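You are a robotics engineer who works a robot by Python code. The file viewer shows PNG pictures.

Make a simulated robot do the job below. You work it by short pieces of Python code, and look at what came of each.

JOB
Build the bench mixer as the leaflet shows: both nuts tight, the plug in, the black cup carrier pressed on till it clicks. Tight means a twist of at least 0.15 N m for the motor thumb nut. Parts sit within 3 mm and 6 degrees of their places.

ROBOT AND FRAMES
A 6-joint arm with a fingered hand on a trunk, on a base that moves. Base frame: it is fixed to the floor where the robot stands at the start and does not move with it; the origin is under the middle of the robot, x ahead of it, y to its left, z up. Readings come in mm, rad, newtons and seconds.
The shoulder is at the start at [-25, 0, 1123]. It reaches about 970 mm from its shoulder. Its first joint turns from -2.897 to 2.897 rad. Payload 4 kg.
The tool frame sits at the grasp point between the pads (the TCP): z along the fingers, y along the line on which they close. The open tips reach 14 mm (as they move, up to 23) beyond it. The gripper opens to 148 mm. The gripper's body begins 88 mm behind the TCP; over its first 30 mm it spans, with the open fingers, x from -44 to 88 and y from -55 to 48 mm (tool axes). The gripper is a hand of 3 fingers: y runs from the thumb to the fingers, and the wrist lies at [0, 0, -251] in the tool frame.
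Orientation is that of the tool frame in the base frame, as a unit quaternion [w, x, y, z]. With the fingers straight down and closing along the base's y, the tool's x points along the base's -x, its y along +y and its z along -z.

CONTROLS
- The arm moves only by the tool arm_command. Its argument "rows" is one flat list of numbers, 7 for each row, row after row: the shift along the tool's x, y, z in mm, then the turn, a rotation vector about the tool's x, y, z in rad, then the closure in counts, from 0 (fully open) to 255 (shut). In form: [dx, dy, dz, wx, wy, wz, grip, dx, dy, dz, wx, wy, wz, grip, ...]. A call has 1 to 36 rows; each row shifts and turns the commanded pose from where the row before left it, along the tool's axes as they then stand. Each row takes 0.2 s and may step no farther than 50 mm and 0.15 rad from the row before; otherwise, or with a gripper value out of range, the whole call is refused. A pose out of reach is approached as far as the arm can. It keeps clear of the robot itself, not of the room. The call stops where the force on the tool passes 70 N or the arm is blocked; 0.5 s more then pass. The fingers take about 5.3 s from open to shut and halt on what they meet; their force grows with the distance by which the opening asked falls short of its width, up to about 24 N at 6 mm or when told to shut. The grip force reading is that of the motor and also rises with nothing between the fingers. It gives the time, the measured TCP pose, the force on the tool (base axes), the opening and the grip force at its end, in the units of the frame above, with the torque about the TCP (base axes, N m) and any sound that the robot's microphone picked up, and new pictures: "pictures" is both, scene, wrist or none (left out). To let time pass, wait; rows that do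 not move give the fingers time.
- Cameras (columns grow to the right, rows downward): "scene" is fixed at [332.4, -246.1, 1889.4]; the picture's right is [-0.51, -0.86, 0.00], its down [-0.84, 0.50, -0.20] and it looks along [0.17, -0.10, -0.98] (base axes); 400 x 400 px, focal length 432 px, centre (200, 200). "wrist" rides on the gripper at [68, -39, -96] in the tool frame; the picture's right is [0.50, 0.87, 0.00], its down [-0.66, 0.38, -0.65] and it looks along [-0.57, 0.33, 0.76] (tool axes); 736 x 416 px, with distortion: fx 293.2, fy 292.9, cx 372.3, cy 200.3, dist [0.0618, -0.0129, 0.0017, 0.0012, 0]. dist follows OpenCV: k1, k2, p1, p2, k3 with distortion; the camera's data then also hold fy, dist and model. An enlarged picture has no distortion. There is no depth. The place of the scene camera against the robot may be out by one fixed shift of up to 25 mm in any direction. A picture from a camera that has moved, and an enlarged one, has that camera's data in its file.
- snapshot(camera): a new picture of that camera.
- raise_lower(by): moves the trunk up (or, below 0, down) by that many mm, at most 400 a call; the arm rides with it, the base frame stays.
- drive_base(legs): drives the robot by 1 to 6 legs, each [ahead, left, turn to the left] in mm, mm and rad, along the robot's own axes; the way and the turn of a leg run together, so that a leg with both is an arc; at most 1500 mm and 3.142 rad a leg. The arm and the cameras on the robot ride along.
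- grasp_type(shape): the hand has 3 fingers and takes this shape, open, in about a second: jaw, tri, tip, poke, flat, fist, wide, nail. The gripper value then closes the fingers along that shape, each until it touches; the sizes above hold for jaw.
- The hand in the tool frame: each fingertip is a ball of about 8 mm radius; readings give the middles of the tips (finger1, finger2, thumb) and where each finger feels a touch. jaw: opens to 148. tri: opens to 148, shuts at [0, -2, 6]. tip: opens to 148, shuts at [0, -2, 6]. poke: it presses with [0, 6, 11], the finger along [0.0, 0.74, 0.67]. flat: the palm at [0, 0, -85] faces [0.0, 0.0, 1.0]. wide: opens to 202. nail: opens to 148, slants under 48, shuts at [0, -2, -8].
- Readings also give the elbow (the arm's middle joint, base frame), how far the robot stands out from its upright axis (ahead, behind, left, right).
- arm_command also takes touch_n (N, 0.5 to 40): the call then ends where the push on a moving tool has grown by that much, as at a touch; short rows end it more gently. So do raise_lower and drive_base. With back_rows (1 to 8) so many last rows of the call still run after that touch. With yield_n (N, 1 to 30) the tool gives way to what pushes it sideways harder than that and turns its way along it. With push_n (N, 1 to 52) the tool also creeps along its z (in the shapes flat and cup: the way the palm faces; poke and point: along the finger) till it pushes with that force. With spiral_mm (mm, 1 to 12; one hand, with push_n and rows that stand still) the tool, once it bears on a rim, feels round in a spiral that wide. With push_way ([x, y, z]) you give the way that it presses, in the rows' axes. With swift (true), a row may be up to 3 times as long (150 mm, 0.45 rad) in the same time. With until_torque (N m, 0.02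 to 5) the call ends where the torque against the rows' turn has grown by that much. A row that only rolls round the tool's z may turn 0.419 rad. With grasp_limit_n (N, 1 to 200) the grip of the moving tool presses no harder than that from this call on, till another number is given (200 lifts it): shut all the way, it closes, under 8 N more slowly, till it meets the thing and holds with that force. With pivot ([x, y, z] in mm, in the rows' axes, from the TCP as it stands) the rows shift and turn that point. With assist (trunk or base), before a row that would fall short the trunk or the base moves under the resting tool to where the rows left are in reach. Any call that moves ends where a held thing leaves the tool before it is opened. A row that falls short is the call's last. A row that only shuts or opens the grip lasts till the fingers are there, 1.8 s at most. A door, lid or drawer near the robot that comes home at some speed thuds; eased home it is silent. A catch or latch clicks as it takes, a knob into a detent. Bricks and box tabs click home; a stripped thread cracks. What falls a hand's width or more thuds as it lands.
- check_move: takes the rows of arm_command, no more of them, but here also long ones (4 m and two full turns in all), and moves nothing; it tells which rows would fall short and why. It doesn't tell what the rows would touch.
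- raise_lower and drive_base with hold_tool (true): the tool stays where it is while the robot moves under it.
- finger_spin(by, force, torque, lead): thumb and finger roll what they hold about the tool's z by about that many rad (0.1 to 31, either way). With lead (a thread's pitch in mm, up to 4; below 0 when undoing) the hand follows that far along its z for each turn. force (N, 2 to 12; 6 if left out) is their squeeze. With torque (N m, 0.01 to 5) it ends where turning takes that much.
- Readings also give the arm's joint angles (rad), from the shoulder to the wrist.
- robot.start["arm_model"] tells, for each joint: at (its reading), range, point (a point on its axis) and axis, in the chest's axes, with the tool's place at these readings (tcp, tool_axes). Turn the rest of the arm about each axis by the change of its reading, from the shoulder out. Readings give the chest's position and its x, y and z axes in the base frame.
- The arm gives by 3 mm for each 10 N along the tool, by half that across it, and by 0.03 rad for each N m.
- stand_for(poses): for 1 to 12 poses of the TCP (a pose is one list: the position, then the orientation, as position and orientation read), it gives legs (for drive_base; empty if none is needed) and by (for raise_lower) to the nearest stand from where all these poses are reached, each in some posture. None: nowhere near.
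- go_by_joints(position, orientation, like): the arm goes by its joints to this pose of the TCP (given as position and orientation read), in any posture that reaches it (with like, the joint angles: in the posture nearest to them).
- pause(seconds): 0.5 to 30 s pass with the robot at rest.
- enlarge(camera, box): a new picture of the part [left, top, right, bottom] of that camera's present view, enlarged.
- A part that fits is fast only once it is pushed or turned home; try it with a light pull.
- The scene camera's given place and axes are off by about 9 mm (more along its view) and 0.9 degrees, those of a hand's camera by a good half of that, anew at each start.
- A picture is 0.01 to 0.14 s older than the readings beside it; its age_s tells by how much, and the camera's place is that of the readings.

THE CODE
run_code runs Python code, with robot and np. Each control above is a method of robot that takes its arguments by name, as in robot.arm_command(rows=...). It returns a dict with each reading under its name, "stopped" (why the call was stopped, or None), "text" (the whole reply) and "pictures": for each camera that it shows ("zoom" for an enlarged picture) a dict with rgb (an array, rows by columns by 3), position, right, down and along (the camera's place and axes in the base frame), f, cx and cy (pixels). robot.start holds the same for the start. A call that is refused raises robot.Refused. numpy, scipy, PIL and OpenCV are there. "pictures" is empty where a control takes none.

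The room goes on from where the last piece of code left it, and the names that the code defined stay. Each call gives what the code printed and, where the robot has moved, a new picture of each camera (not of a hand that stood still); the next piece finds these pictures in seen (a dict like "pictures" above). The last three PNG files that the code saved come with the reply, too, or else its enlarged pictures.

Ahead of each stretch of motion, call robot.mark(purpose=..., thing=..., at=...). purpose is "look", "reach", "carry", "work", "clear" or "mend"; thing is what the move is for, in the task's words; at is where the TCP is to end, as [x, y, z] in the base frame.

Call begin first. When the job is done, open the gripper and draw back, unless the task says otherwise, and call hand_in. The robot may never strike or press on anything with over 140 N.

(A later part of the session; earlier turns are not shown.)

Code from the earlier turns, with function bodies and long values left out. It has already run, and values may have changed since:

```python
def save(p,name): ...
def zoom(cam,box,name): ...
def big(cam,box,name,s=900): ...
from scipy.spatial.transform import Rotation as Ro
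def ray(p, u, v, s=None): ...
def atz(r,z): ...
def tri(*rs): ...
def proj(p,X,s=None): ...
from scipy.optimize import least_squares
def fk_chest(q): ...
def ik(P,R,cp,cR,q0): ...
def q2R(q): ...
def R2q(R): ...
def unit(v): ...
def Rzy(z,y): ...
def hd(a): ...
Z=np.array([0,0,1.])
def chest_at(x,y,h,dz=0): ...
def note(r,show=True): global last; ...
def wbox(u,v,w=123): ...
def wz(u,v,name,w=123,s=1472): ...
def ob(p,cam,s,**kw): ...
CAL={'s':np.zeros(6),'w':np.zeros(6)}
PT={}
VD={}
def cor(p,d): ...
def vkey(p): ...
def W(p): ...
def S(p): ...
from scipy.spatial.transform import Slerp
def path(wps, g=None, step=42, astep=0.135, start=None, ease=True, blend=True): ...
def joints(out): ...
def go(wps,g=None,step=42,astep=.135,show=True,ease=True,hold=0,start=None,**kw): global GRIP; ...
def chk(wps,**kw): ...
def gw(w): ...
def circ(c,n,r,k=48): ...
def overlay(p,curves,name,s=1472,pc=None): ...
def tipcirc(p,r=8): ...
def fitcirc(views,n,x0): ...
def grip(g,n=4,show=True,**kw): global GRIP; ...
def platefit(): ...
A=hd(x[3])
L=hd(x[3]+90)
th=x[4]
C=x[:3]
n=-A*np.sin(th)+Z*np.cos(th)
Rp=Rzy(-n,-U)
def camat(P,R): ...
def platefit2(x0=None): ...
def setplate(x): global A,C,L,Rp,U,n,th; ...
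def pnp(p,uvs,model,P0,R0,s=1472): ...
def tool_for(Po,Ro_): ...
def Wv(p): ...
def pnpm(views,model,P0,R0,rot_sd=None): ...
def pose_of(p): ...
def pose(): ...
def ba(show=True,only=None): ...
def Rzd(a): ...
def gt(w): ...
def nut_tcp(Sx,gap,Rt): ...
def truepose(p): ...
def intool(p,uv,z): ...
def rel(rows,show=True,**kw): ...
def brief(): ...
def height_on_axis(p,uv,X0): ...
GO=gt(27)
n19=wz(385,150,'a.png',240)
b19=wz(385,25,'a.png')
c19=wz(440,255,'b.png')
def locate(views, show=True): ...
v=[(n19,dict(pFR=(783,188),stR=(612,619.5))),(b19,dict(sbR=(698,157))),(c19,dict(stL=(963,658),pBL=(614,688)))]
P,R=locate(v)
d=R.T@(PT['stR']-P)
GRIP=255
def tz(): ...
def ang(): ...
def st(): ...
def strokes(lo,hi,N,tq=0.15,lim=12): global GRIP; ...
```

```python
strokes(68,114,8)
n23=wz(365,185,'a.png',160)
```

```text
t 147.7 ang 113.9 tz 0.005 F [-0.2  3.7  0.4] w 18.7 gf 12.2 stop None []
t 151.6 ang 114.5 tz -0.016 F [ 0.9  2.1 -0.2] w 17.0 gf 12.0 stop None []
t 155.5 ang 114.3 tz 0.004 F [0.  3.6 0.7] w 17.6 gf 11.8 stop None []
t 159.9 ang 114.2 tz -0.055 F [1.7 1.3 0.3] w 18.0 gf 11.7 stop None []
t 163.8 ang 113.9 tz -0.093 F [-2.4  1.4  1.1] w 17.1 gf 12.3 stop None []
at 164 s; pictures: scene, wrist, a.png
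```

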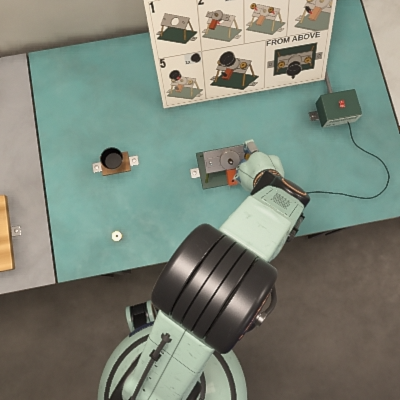

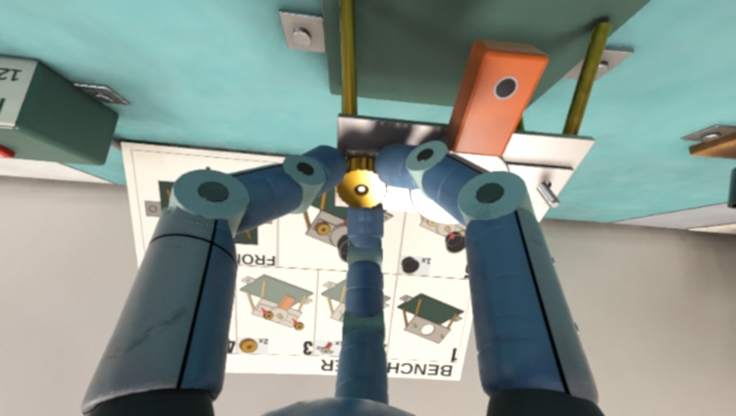

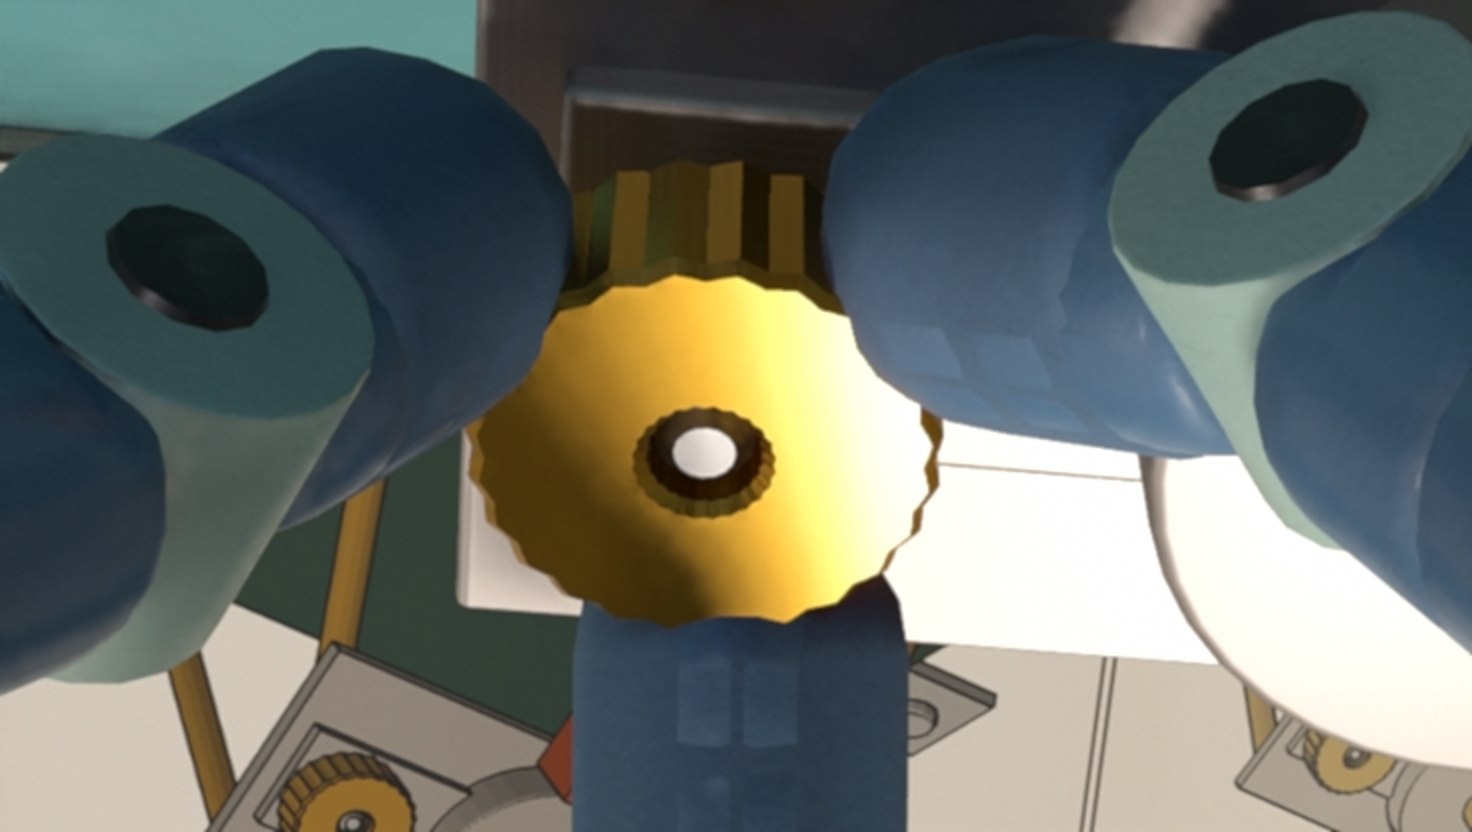

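```python
def tighten(lo,hi,tq=0.23):
    global GRIP
    a=np.radians(lo-ang())
    rel([(0,0,0,0,0,0,GO),(0,0,0,0,0,a/2,GO),(0,0,0,0,0,a/2,GO),(0,0,0,0,0,0,255),(0,0,0,0,0,0,255)],show=False,grasp_limit_n=200); GRIP=255; st()
    b=np.radians(hi-ang()); k=int(b/.05)+1
    rel([(0,0,0,0,0,b/k)]*k,until_torque=tq); st()
tighten(71,110)
n24=wz(365,185,'a.png',160)
```

```text
t 166.4 ang 70.9 tz 0.058 F [-0.2 -0.1  0.3] w 16.7 gf 16.7 stop None []
time_s: 171.0
position: [512.1, -484.4, 948.9]
orientation: [0.308, 0.325, 0.894, -0.004]
wrist_force: [1.0, 2.2, 0.5]
torque: [-0.07, 0.02, 0.23]
gripper_width: 16.3
grasp_force: 24.0
shape: tip
fingertips: [[14.0, 7.1, 5.4], [-13.7, 8.8, 6.1], [-0.1, -15.5, 5.0]]
touch: [[8.8, 4.8, 4.7], [-9.8, 5.6, 6.3], [-0.7, -11.4, 5.8]]
joint angles: [0.819, 0.361, 0.0, 2.218, 1.611, 0.52, 2.793]
elbow: [323.5, -244.7, 1439.9]
joints allow a turn about the tool's z of: [0.175, -5.76]
trunk travel left (down, up): [-273.0, 44.0]
robot x, y, heading: [238.1, -87.1, -0.346]
stands out: [425.0, 279.0, 361.0, 343.0]
chest position: [188.3, -68.0, 1127.9]
chest axes: [[0.9328, -0.3343, -0.1344], [0.3374, 0.9414, -0.0003], [0.1266, -0.0451, 0.9909]]
t 171.0 ang 109.2 tz -0.229 F [ 0.4  2.4 -0.3] w 16.3 gf 24.0 stop None []
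at 171 s; pictures: scene, wrist, a.png
```

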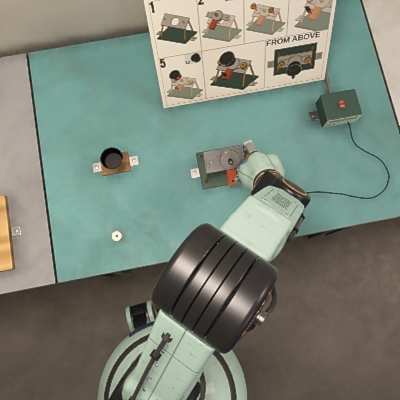

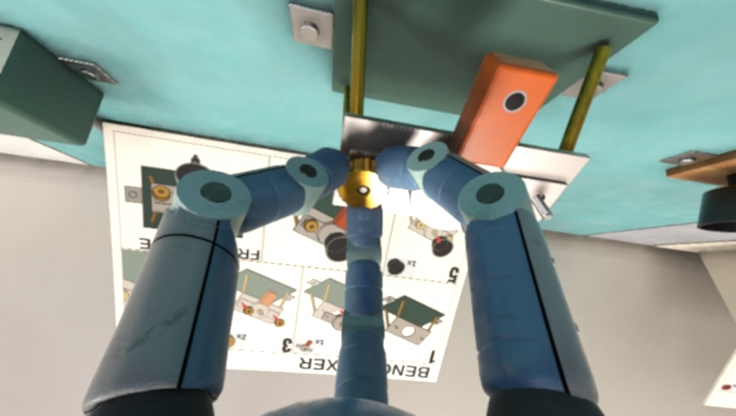

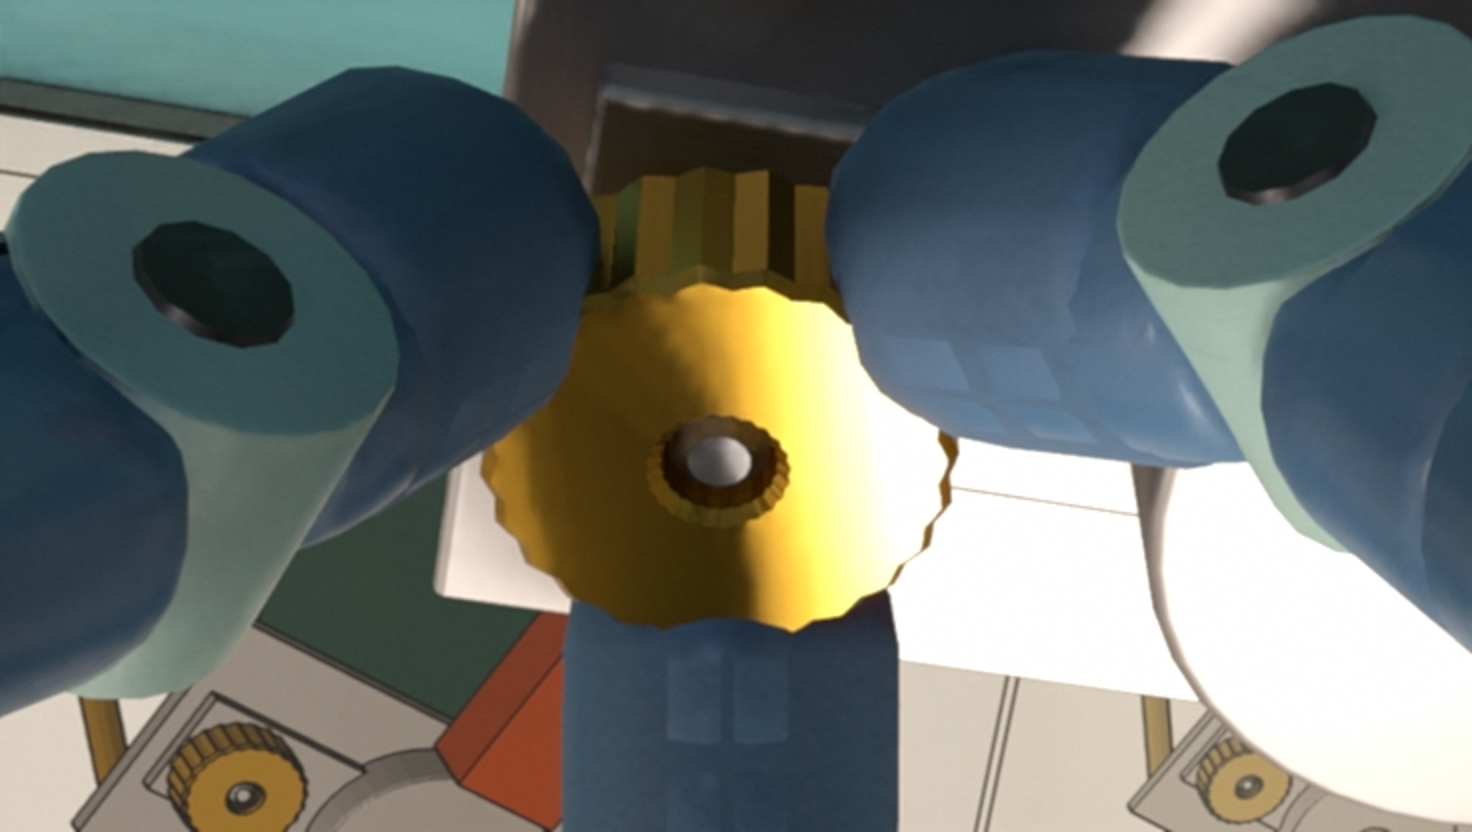

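```python
for i in range(2):
    note(robot.pause(seconds=0.5),False); st()
k24=wz(525,105,'a.png',200); l24=wz(545,195,'b.png',140)
```

```text
t 171.5 ang 109.3 tz -0.187 F [0.5 2.9 0. ] w 16.3 gf 24.6 stop None []
t 172.0 ang 109.3 tz -0.219 F [0.8 2.7 0.4] w 16.3 gf 23.7 stop None []
at 172 s; pictures: scene, wrist, a.png, b.png
```

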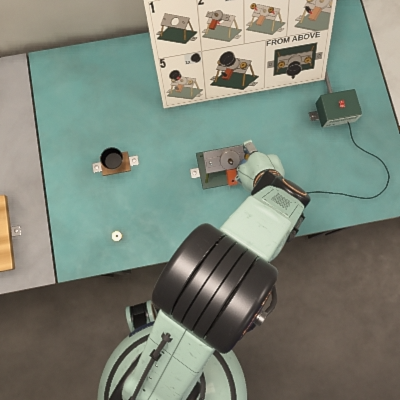

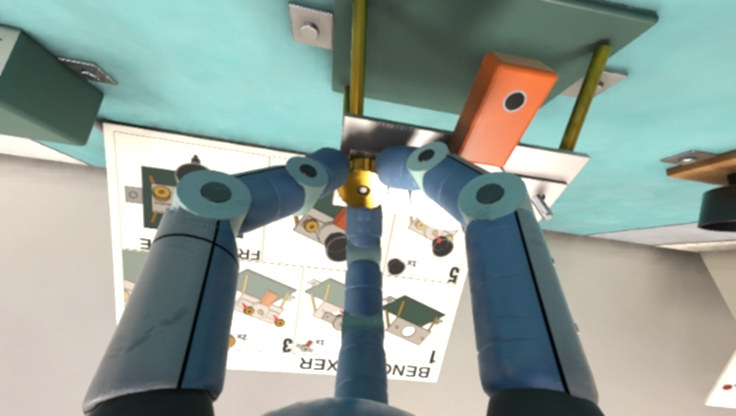

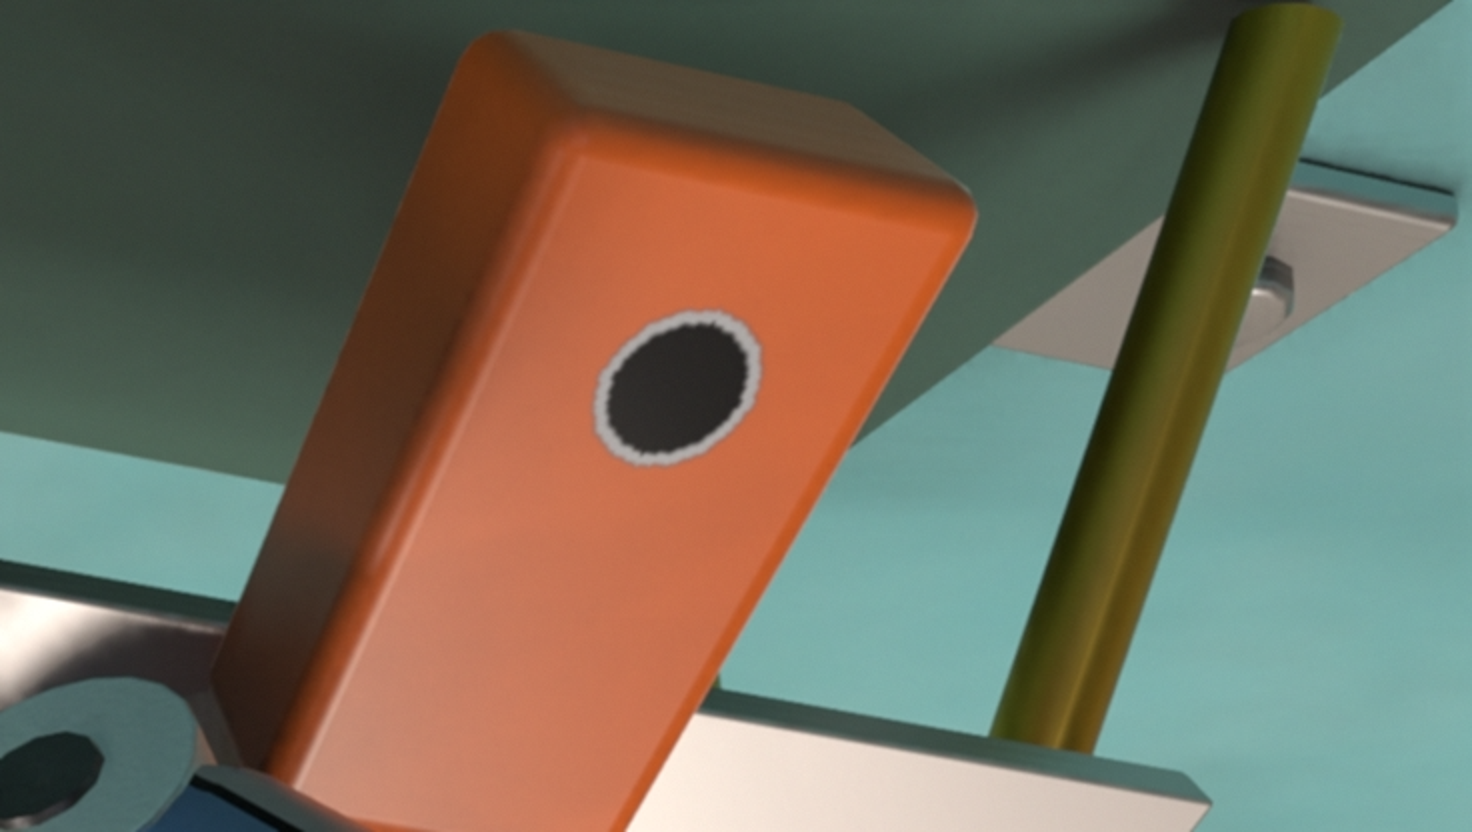

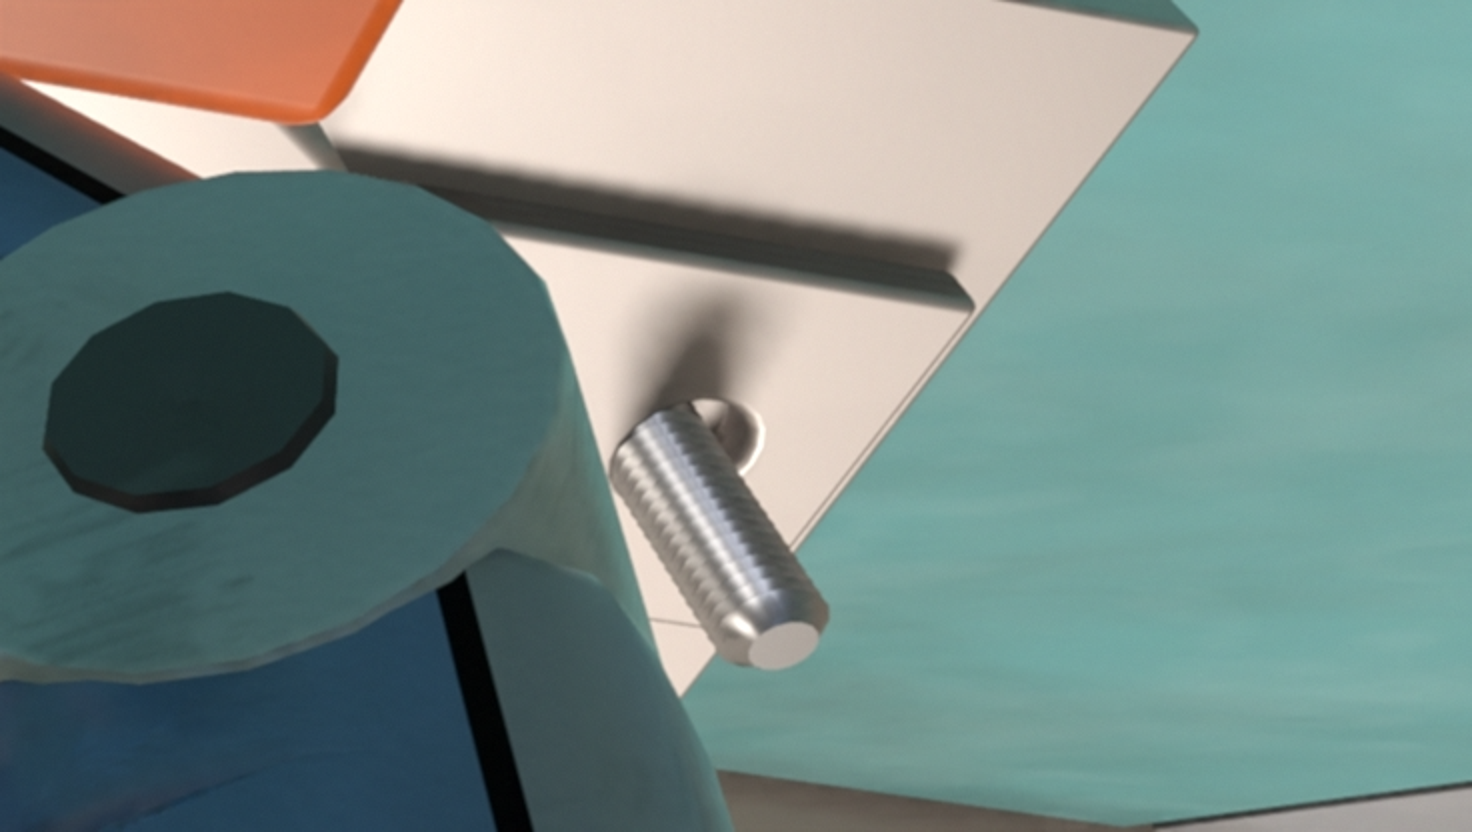

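```python
ob(k24,'w',1472,sock2=(678,388)); ob(l24,'w',1472,stL=(784,646),pFL=(1199,32)); ob(n24,'w',1472,stR=(719,462))
t=PT['nut2']; Rn2=Rzy(-Z,-A)@Rzd(-38)
P,R=pose()
sl=Slerp([0,1],Ro.from_matrix([R,Rn2]))
def tiltR(f,a): # f: 1 = plate tilt, 0 = vertical
    t_=th*f; return Rzy(A*np.sin(t_)-Z*np.cos(t_),-A)@Rzd(a)
wps=[(P+15*n,R),(P+48*n+15*L,tiltR(1,97)),(np.array([502,-340,995.]),tiltR(.65,45)),(np.array([522,-200,965.]),tiltR(.2,-15)),(np.r_[t[:2],910],Rn2)]
chk(wps+[(np.r_[t[:2],876],Rn2)])
```

```text
[ 502.701 -481.565  964.48 ] [0.842 0.316 0.    2.236 1.543 0.533 2.83 ] 0.0 
[ 494.761 -468.567  981.125] [0.853 0.25  0.    2.277 1.492 0.54  2.745] 0.0 
[ 491.884 -453.141  989.373] [0.844 0.201 0.    2.309 1.436 0.534 2.677] 0.0 
[ 493.454 -435.582  990.246] [0.813 0.168 0.    2.333 1.378 0.512 2.625] 0.0 
[ 495.024 -418.023  991.119] [0.777 0.135 0.    2.358 1.314 0.486 2.583] 0.0 
[ 496.594 -400.464  991.993] [0.736 0.101 0.    2.381 1.244 0.458 2.553] 0.0 
[ 498.164 -382.905  992.866] [0.689 0.066 0.    2.405 1.163 0.426 2.538] 0.0 
[ 499.734 -365.346  993.739] [0.637 0.032 0.    2.427 1.068 0.393 2.543] 0.0 
[ 501.304 -347.786  994.613] [ 0.578 -0.001  0.     2.448  0.952  0.36   2.575] 0.0 
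[ 503.375 -330.372  992.937] [ 0.524 -0.02   0.     2.462  0.84   0.347  2.599] 0.0 
[ 505.847 -313.072  989.23 ] [ 0.475 -0.026  0.     2.47   0.741  0.348  2.606] 0.0 
[ 508.318 -295.771  985.522] [ 0.42  -0.03   0.     2.475  0.635  0.351  2.626] 0.0 
[ 510.79  -278.471  981.815] [ 0.36  -0.032  0.     2.479  0.523  0.355  2.656] 0.0 
[ 513.261 -261.171  978.108] [ 0.296 -0.032  0.     2.481  0.408  0.362  2.695] 0.0 
[ 515.733 -243.871  974.401] [ 0.227 -0.028  0.     2.48   0.292  0.372  2.738] 0.0 
[ 518.204 -226.571  970.694] [ 0.155 -0.021  0.     2.477  0.179  0.386  2.782] 0.0 
[ 520.676 -209.271  966.987] [ 0.08  -0.011  0.     2.472  0.073  0.405  2.823] 0.0 
[ 523.156 -189.957  956.886] [0.008 0.022 0.    2.468 0.008 0.41  2.824] 0.0 
[ 525.647 -168.316  939.404] [-0.061  0.08   0.     2.464 -0.018  0.397  2.789] 0.0 
[ 528.137 -146.675  921.921] [-0.131  0.142  0.     2.452 -0.045  0.387  2.755] 0.0 
[ 529.836 -131.919  896.779] [-0.177  0.227  0.     2.443 -0.071  0.339  2.739] 0.0 
[ 529.836 -131.919  876.   ] [-0.175  0.291  0.     2.446 -0.086  0.272  2.754] 0.0 
22 every row is in reach
fingertips at the last pose, as now bent (base frame): [[529.0, -146.0, 872.0], [520.0, -120.0, 871.0], [547.0, -127.0, 872.0]]
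at 172 s; pictures: scene, wrist
```

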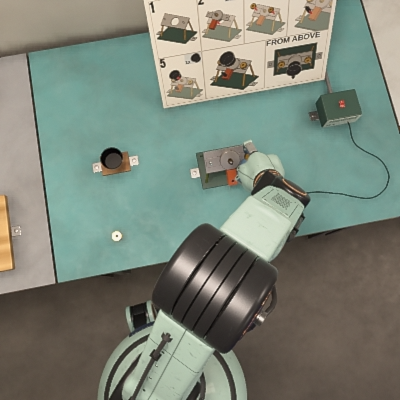

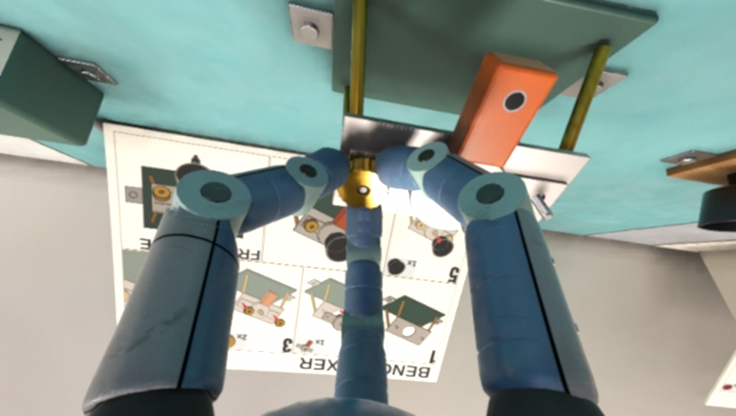

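```python
robot.mark(purpose='clear',thing='motor thumb nut',at=[float(v) for v in P+15*n])
rel([(0,0,0,0,0,0,GO),(0,0,-5,0,0,0,GO),(0,0,-10,0,0,0,GO)],show=False); GRIP=GO
robot.mark(purpose='reach',thing='second thumb nut',at=[float(t[0]),float(t[1]),876])
go(wps[1:],g=gt(36))
n25=wz(365,130,'a.png',200)
print(proj(W(n25),PT['nut2'],1472))
zs3=big('scene',[198,132,264,198],'b.png',1000)
```

```text
time_s: 178.2
position: [531.3, -129.9, 910.1]
orientation: [0.002, 0.804, -0.594, 0.0]
wrist_force: [0.7, -0.5, 1.1]
torque: [0.02, 0.0, -0.02]
gripper_width: 37.5
grasp_force: 0.0
shape: tip
fingertips: [[23.0, 12.8, 6.4], [-22.5, 12.1, 6.0], [-0.9, -26.3, 6.4]]
joint angles: [-0.19, 0.188, 0.0, 2.435, -0.079, 0.386, 2.758]
elbow: [368.8, -112.9, 1464.9]
joints allow a turn about the tool's z of: [0.175, -5.76]
trunk travel left (down, up): [-273.0, 44.0]
robot x, y, heading: [238.1, -87.1, -0.346]
stands out: [391.0, 279.0, 361.0, 260.0]
chest position: [188.3, -68.2, 1127.9]
chest axes: [[0.9328, -0.3343, -0.1344], [0.3374, 0.9414, -0.0001], [0.1265, -0.0453, 0.9909]]
[741.279 543.802]
at 178 s; pictures: scene, wrist, a.png, b.png
```

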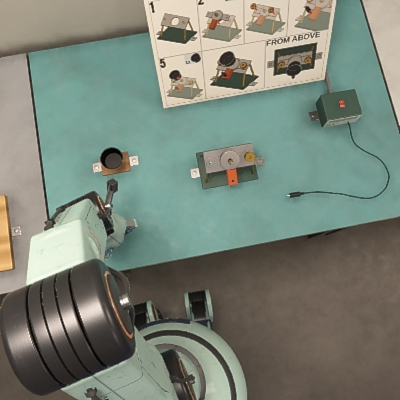

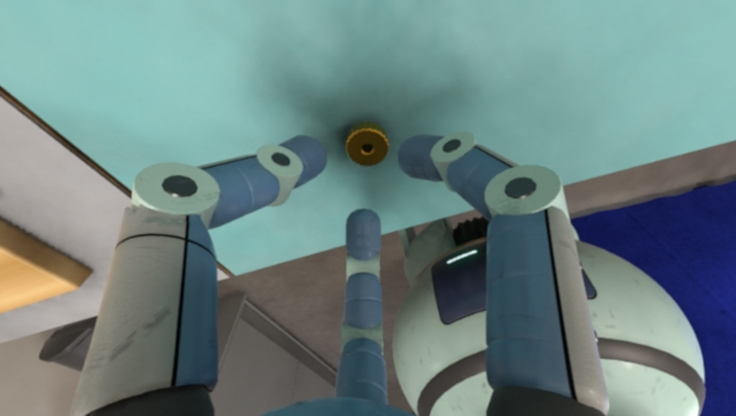

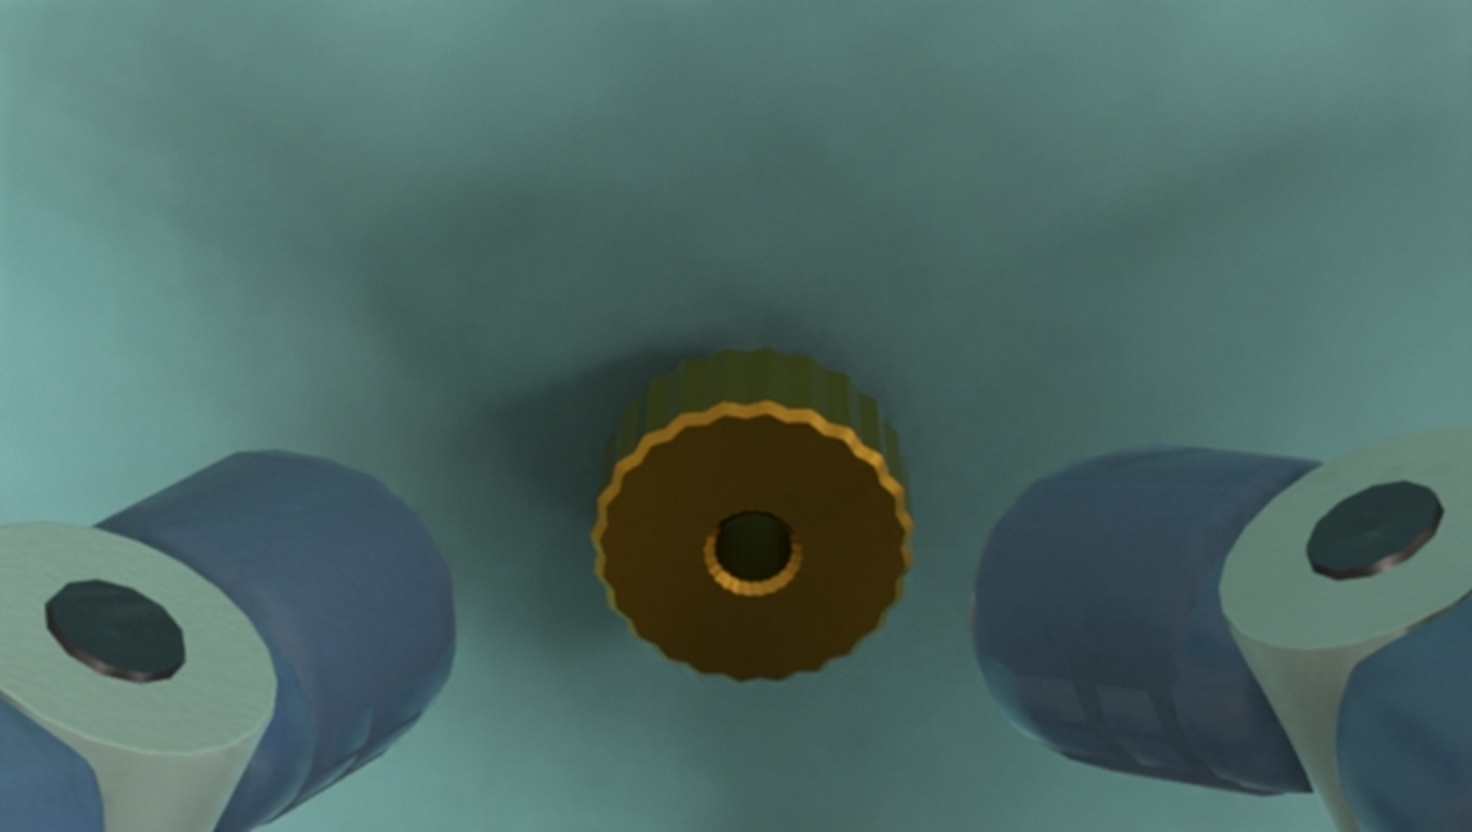

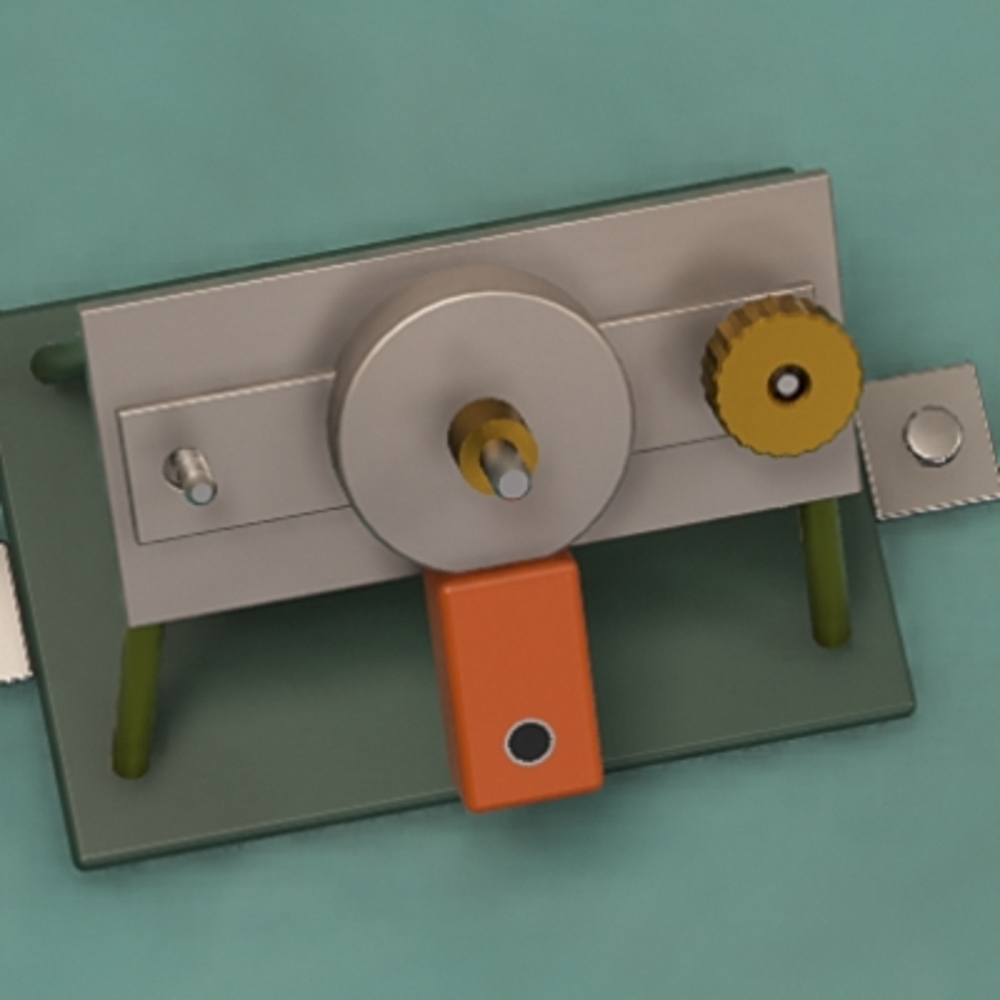

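```python
ob(n25,'w',1472,nut2=(753,554)); ob(zs3,'s',1000,shaft2=(512,483.5),sock2=(529.5,741.5))
ba(only=['nut1','nut2','stL','stR','sock2']); x=platefit2(); setplate(x)
t=atz(ray(W(n25),753,554,1472),PT['nut2'][2]); print(t,pose()[0],truepose(n25)[0])
go([(t+[0,0,1.6],Rn2)],step=14,show=False); print(last['position'],last['wrist_force'],pose()[0])
grip(255,2,grasp_limit_n=12)
n26=wz(365,185,'a.png',160)
```

```text
cost 172.890137600485 n 170
scene [-14.309   2.569  -8.346] [-4.987 13.193 13.344]
wrist [ 3.763  0.932 -6.416] [ 1.193  5.004 -0.016] sd [0.221 0.717 0.674] [0.844 1.023 1.102]
nut1 [ 531.053 -231.44   875.113] [0.287 0.278 0.908]
nut2 [ 529.653 -131.95   875.187] [0.256 0.334 0.963]
sock2 [ 491.22  -429.711  920.13 ] [0.481 0.296 0.867]
stL [ 544.972 -402.668  948.876] [0.443 0.231 0.848]
stR [ 512.881 -486.866  948.882] [0.524 0.279 0.821]
  res w pFR [ 570.4 -416.9 1159.6] [-3.117  0.17 ]
  res w pBR [ 570.4 -416.9 1159.6] [ 3.747 -8.038]
  res w pBL [ 466.6 -494.2 1074.6] [-4.261 -3.378]
  res w pBR [ 482.2 -502.2 1046.7] [1.403 3.408]
  res w pFR [ 482.2 -502.2 1046.7] [ 1.626 -3.176]
  res w pBL [ 482.2 -502.2 1046.7] [3.958 1.493]
[ 537.829 -448.184  935.697  -20.784    0.627   57.807   25.739   16.292   45.017] 35.9394622430508 7.808778524094691
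[ 528.817 -131.913  875.187] [ 529.88  -130.07   910.961] [ 530.566 -129.994  910.69 ]
[530.4, -131.0, 875.3] [-0.2, -0.5, 1.1] [ 530.913 -132.769  876.957]
time_s: 181.0
position: [530.5, -130.9, 874.8]
orientation: [-0.005, 0.804, -0.594, 0.001]
wrist_force: [0.6, 0.9, 0.2]
mean force: [0.12, -0.27, 0.97]
torque: [0.0, 0.01, -0.01]
gripper_width: 19.6
grasp_force: 11.7
shape: tip
fingertips: [[14.1, 7.3, 6.4], [-14.5, 10.1, 5.5], [0.1, -16.2, 5.5]]
touch: [[9.7, 5.3, 6.0], [-10.9, 5.8, 5.2], [-0.2, -11.6, 5.5]]
joint angles: [-0.175, 0.293, 0.0, 2.445, -0.065, 0.267, 2.733]
elbow: [403.8, -118.7, 1451.3]
joints allow a turn about the tool's z of: [0.175, -5.76]
trunk travel left (down, up): [-273.0, 44.0]
robot x, y, heading: [238.1, -87.1, -0.346]
stands out: [391.0, 279.0, 361.0, 260.0]
chest position: [188.2, -68.3, 1127.8]
chest axes: [[0.9328, -0.3343, -0.1344], [0.3374, 0.9414, 0.0], [0.1265, -0.0453, 0.9909]]
at 181 s; pictures: scene, wrist, a.png
```

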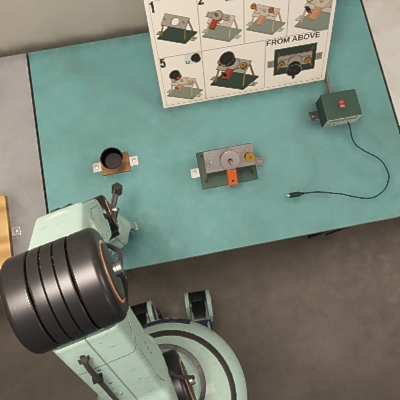

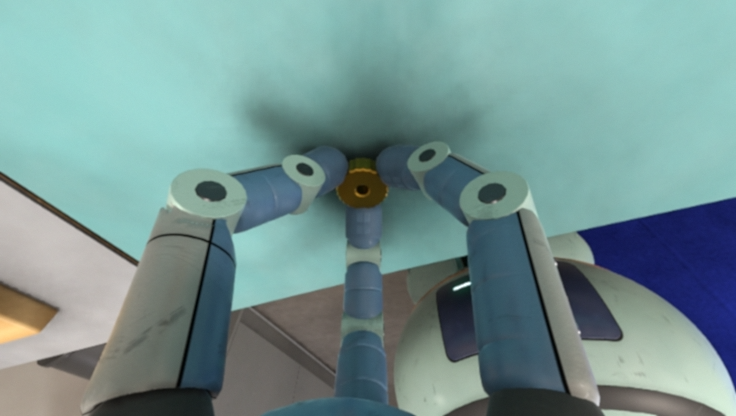

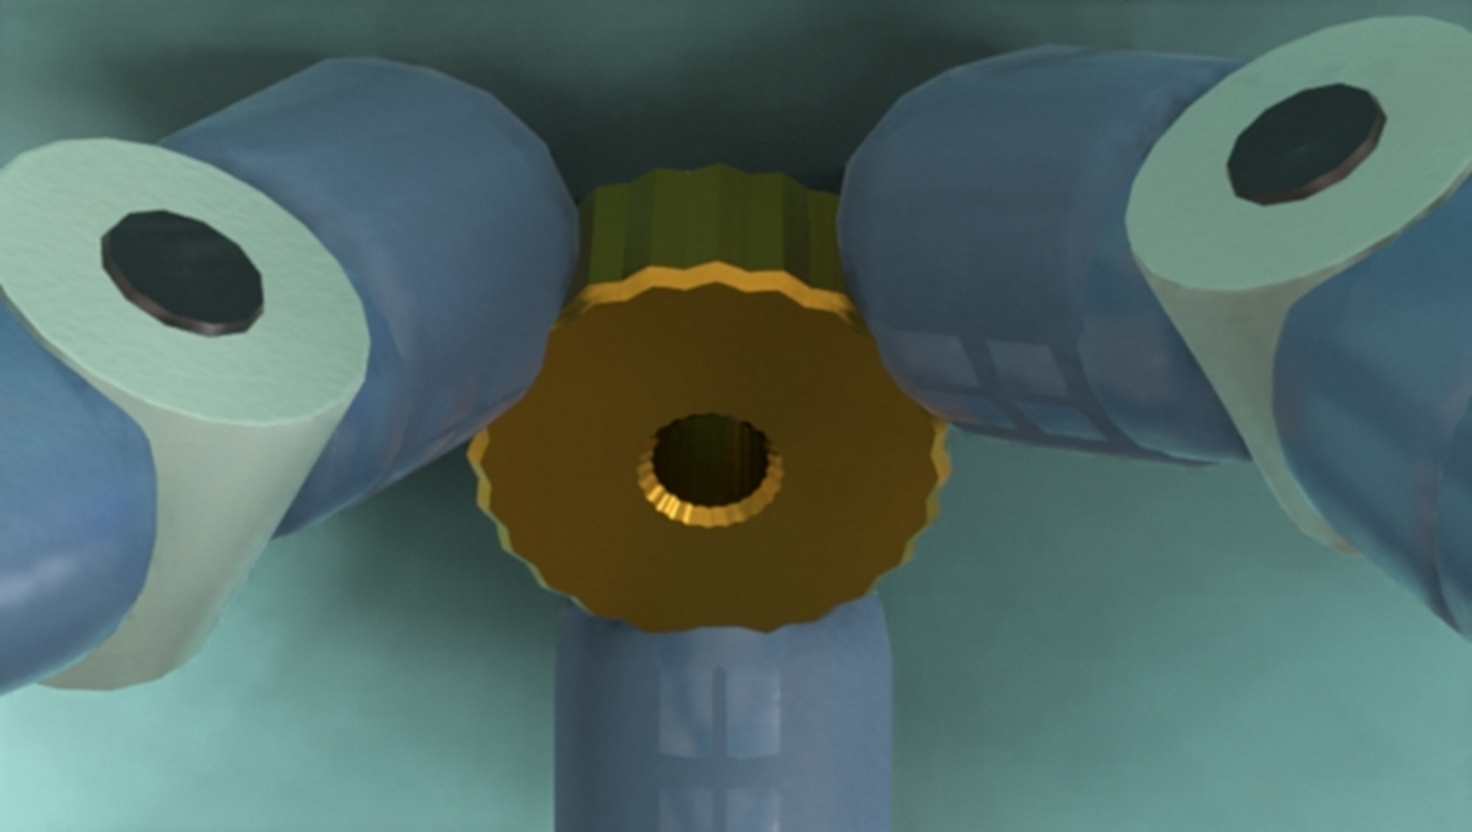

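```python
hn=intool(n26,(711,470),0.9); print(hn)
SL=PT['stL']; RL=Rp@Rzd(6)
robot.mark(purpose='carry',thing='second thumb nut',at=[float(v) for v in nut_tcp(SL,-10,RL)])
P,R=pose()
wps=[(P+[0,0,25],R),(np.array([520,-255,978.]),tiltR(.5,-16)),(nut_tcp(SL,32,RL)+25*L,tiltR(.95,4)),(nut_tcp(SL,9,RL),RL)]
out,_=path(wps,step=32,astep=.11); joints(out)
go(wps,step=32,astep=.11)
n27=wz(365,150,'a.png',400)
print({k:proj(W(n27),PT[k],1472).round() for k in ('stL','stR','sock2','pFL','pBL','pBR','pFR','sbL','sbR','cbR')})
```

```text
[-0.175  0.136  0.9  ]
[ 531.004 -132.655  891.653] [-0.172  0.244  0.     2.442 -0.058  0.321  2.726] 0.0 
[ 529.441 -150.026  912.336] [-0.118  0.166  0.     2.464 -0.032  0.33   2.7  ] 0.0 
[ 527.133 -175.696  928.393] [-0.033  0.101  0.     2.494  0.023  0.3    2.644] 0.0 
[ 524.824 -201.366  944.45 ] [0.055 0.042 0.    2.514 0.112 0.276 2.554] 0.0 
[ 522.515 -227.036  960.508] [ 0.144 -0.009  0.     2.526  0.238  0.259  2.43 ] 0.0 
[ 520.206 -252.706  976.565] [ 0.234 -0.052  0.     2.53   0.395  0.249  2.277] 0.0 
[ 521.725 -279.344  979.892] [ 0.334 -0.038  0.     2.526  0.77   0.233  1.903] 0.0 
[ 523.619 -306.077  981.969] [ 0.427 -0.01   0.     2.517  1.153  0.253  1.529] 0.0 
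[ 525.513 -332.81   984.047] [0.51  0.025 0.    2.501 1.441 0.3   1.259] 0.0 
[ 527.407 -359.543  986.125] [0.583 0.065 0.    2.481 1.639 0.36  1.089] 0.0 
[ 530.203 -385.312  976.618] [0.635 0.14  0.    2.448 1.784 0.416 0.95 ] 0.0 
[ 531.879 -397.9    968.295] [0.656 0.187 0.    2.426 1.839 0.442 0.89 ] 0.0 
time_s: 183.9
position: [531.3, -397.7, 965.3]
orientation: [0.188, -0.499, 0.811, -0.241]
wrist_force: [0.7, 0.1, -0.3]
torque: [0.02, 0.03, -0.04]
gripper_width: 19.5
grasp_force: 12.0
shape: tip
fingertips: [[14.1, 7.3, 6.4], [-13.9, 9.1, 5.3], [0.1, -16.2, 5.5]]
touch: [[10.3, 5.1, 5.2], [-11.0, 6.0, 5.7], [-0.1, -10.6, 5.8]]
joint angles: [0.654, 0.192, 0.0, 2.421, 1.827, 0.44, 0.902]
elbow: [318.6, -187.8, 1470.3]
joints allow a turn about the tool's z of: [2.094, -3.84]
trunk travel left (down, up): [-273.0, 44.0]
robot x, y, heading: [238.1, -87.1, -0.346]
stands out: [411.0, 279.0, 361.0, 292.0]
chest position: [188.1, -68.1, 1127.8]
chest axes: [[0.9328, -0.3343, -0.1342], [0.3374, 0.9414, -0.0002], [0.1264, -0.0451, 0.991]]
{'stL': array([716., 463.]), 'stR': array([1119., -337.]), 'sock2': array([1228.,  327.]), 'pFL': array([838., 521.]), 'pBL': array([526., 408.]), 'pBR': array([ 908., -690.]), 'pFR': array([1373., -352.]), 'sbL': array([833., 470.]), 'sbR': array([1416., -522.]), 'cbR': array([480., 702.])}
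at 184 s; pictures: scene, wrist, a.png
```

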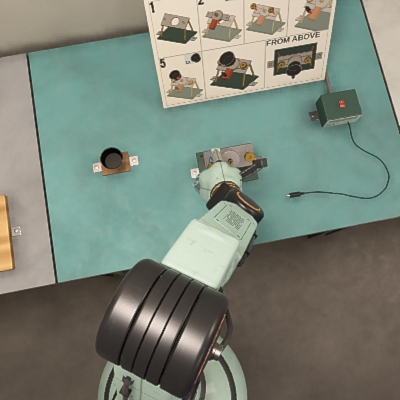

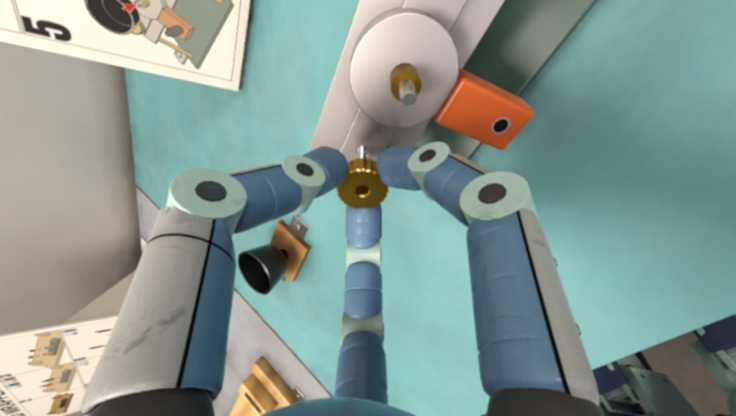

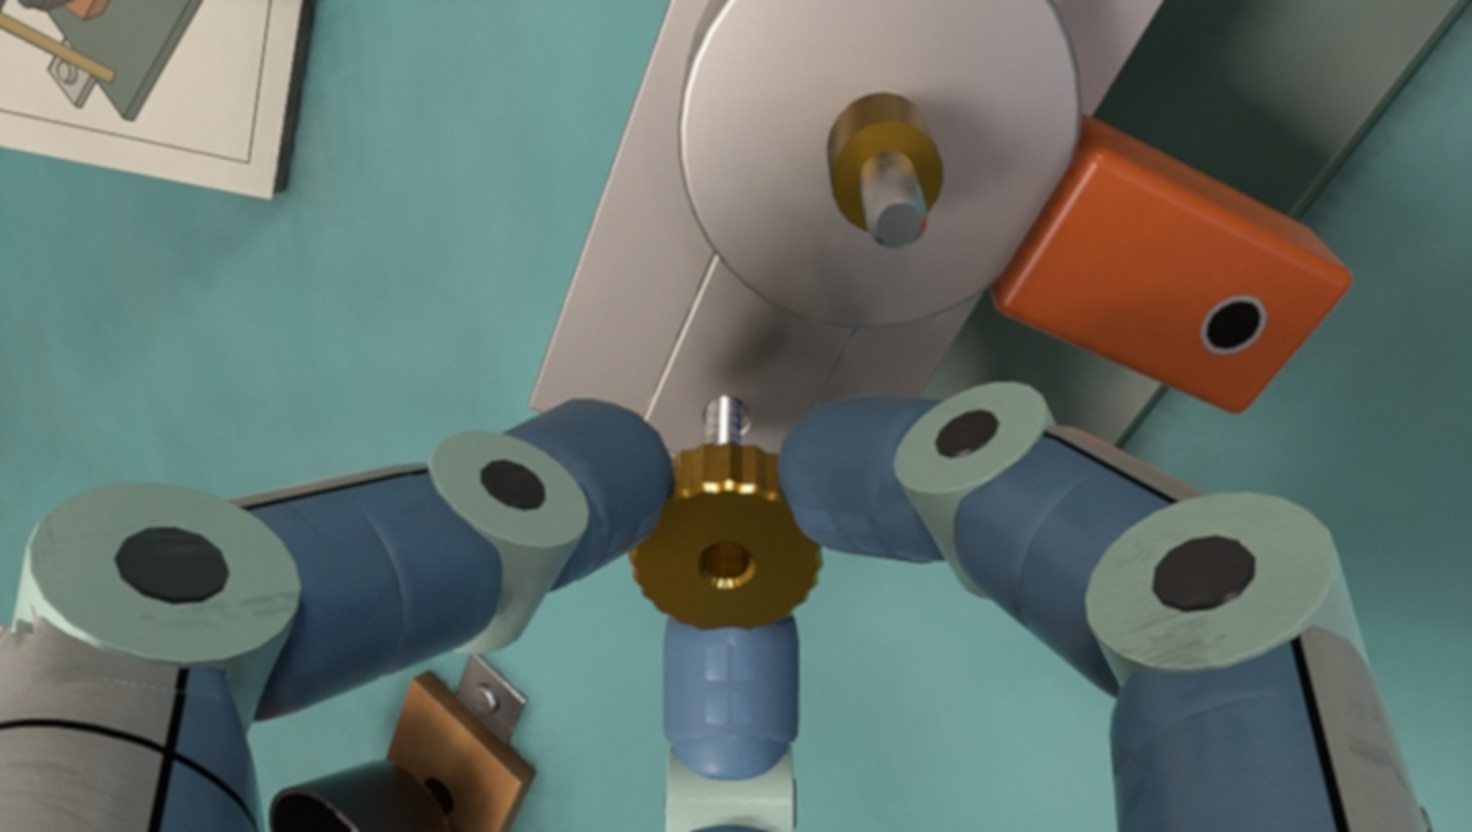

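```python
ob(n27,'w',1472,pBL=(528.5,406),sock2=(1233.5,325),shaft2=(898.5,225),cbR=(482,701))
ba(only=['stL','stR','sock2','shaft2']); x=platefit2(); setplate(x)
P,R=truepose(n27); print(P,pose()[0],last['position'])
print('stud',R.T@(PT['stL']-P),R.T@-n,'nut',intool(n27,(726,565),0.9))
print(proj(Wv(n27),PT['stL']-10*n,1472))
print(Rp.T@(PT['shaft2']-C),Rp.T@(PT['sock2']-C))
```

```text
cost 176.06619094860218 n 177
scene [-14.45    2.954  -8.224] [-4.611 13.352 13.201]
wrist [ 3.723  0.847 -6.338] [ 1.107  5.143 -0.089] sd [0.216 0.694 0.661] [0.838 1.    1.083]
shaft2 [ 518.856 -440.013  962.503] [0.521 0.276 0.961]
sock2 [ 491.24  -429.766  920.008] [0.464 0.291 0.838]
stL [ 544.998 -402.695  948.773] [0.436 0.228 0.822]
stR [ 512.917 -486.898  948.784] [0.514 0.275 0.796]
  res w pFR [ 570.4 -416.9 1159.6] [-3.124  0.174]
  res w pBR [ 570.4 -416.9 1159.6] [ 3.749 -8.036]
  res w pBL [ 466.6 -494.2 1074.6] [-4.349 -3.441]
  res w pBR [ 482.2 -502.2 1046.7] [1.37  3.418]
  res w pFR [ 482.2 -502.2 1046.7] [ 1.617 -3.179]
  res w pBL [ 482.2 -502.2 1046.7] [3.759 1.389]
[ 537.86  -448.215  935.595  -20.775    0.627   57.804   25.742   16.296   45.014] 35.936521598606475 7.716111095382303
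[ 531.629 -398.206  966.641] [ 531.133 -398.465  966.475] [531.3, -397.7, 965.3]
stud [-0.575 -1.015 22.733] [ 0.003 -0.007  1.   ] nut [-0.204  0.166  0.9  ]
[722.178 422.271]
[ -0.928   0.95  -33.923] [ -0.714  49.739 -16.802]
at 184 s; pictures: none, as the robot has not moved
```

```python
rel([(-0.15,-0.55,2.5,0.003,0.001,0),(-0.1,-0.35,2.5,0.002,0.001,0)]+[(0,0,2)]*5+[(0,0,1.2)]*4,touch_n=4); st()
n28=wz(365,185,'a.png',160)
```

```text
time_s: 186.4
position: [541.7, -401.7, 950.8]
orientation: [0.191, -0.498, 0.81, -0.245]
wrist_force: [1.4, 1.7, 0.4]
torque: [0.01, 0.0, 0.05]
gripper_width: 19.5
grasp_force: 11.9
shape: tip
fingertips: [[14.5, 7.8, 5.1], [-14.8, 8.4, 5.2], [0.1, -16.2, 5.5]]
touch: [[8.5, 5.2, 4.2], [-10.4, 6.0, 5.2], [0.2, -10.9, 5.8]]
joint angles: [0.632, 0.25, 0.0, 2.403, 1.948, 0.447, 0.794]
elbow: [332.5, -201.4, 1459.8]
joints allow a turn about the tool's z of: [2.094, -3.665]
trunk travel left (down, up): [-273.0, 44.0]
robot x, y, heading: [238.2, -87.1, -0.346]
stands out: [423.0, 279.0, 361.0, 291.0]
chest position: [188.3, -68.2, 1127.9]
chest axes: [[0.9328, -0.3343, -0.1344], [0.3373, 0.9414, -0.0002], [0.1266, -0.0452, 0.9909]]
t 186.4 ang 6.1 tz -0.035 F [-2.2 -0.6  0.1] w 19.5 gf 11.9 stop None []
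at 186 s; pictures: scene, wrist, a.png
```

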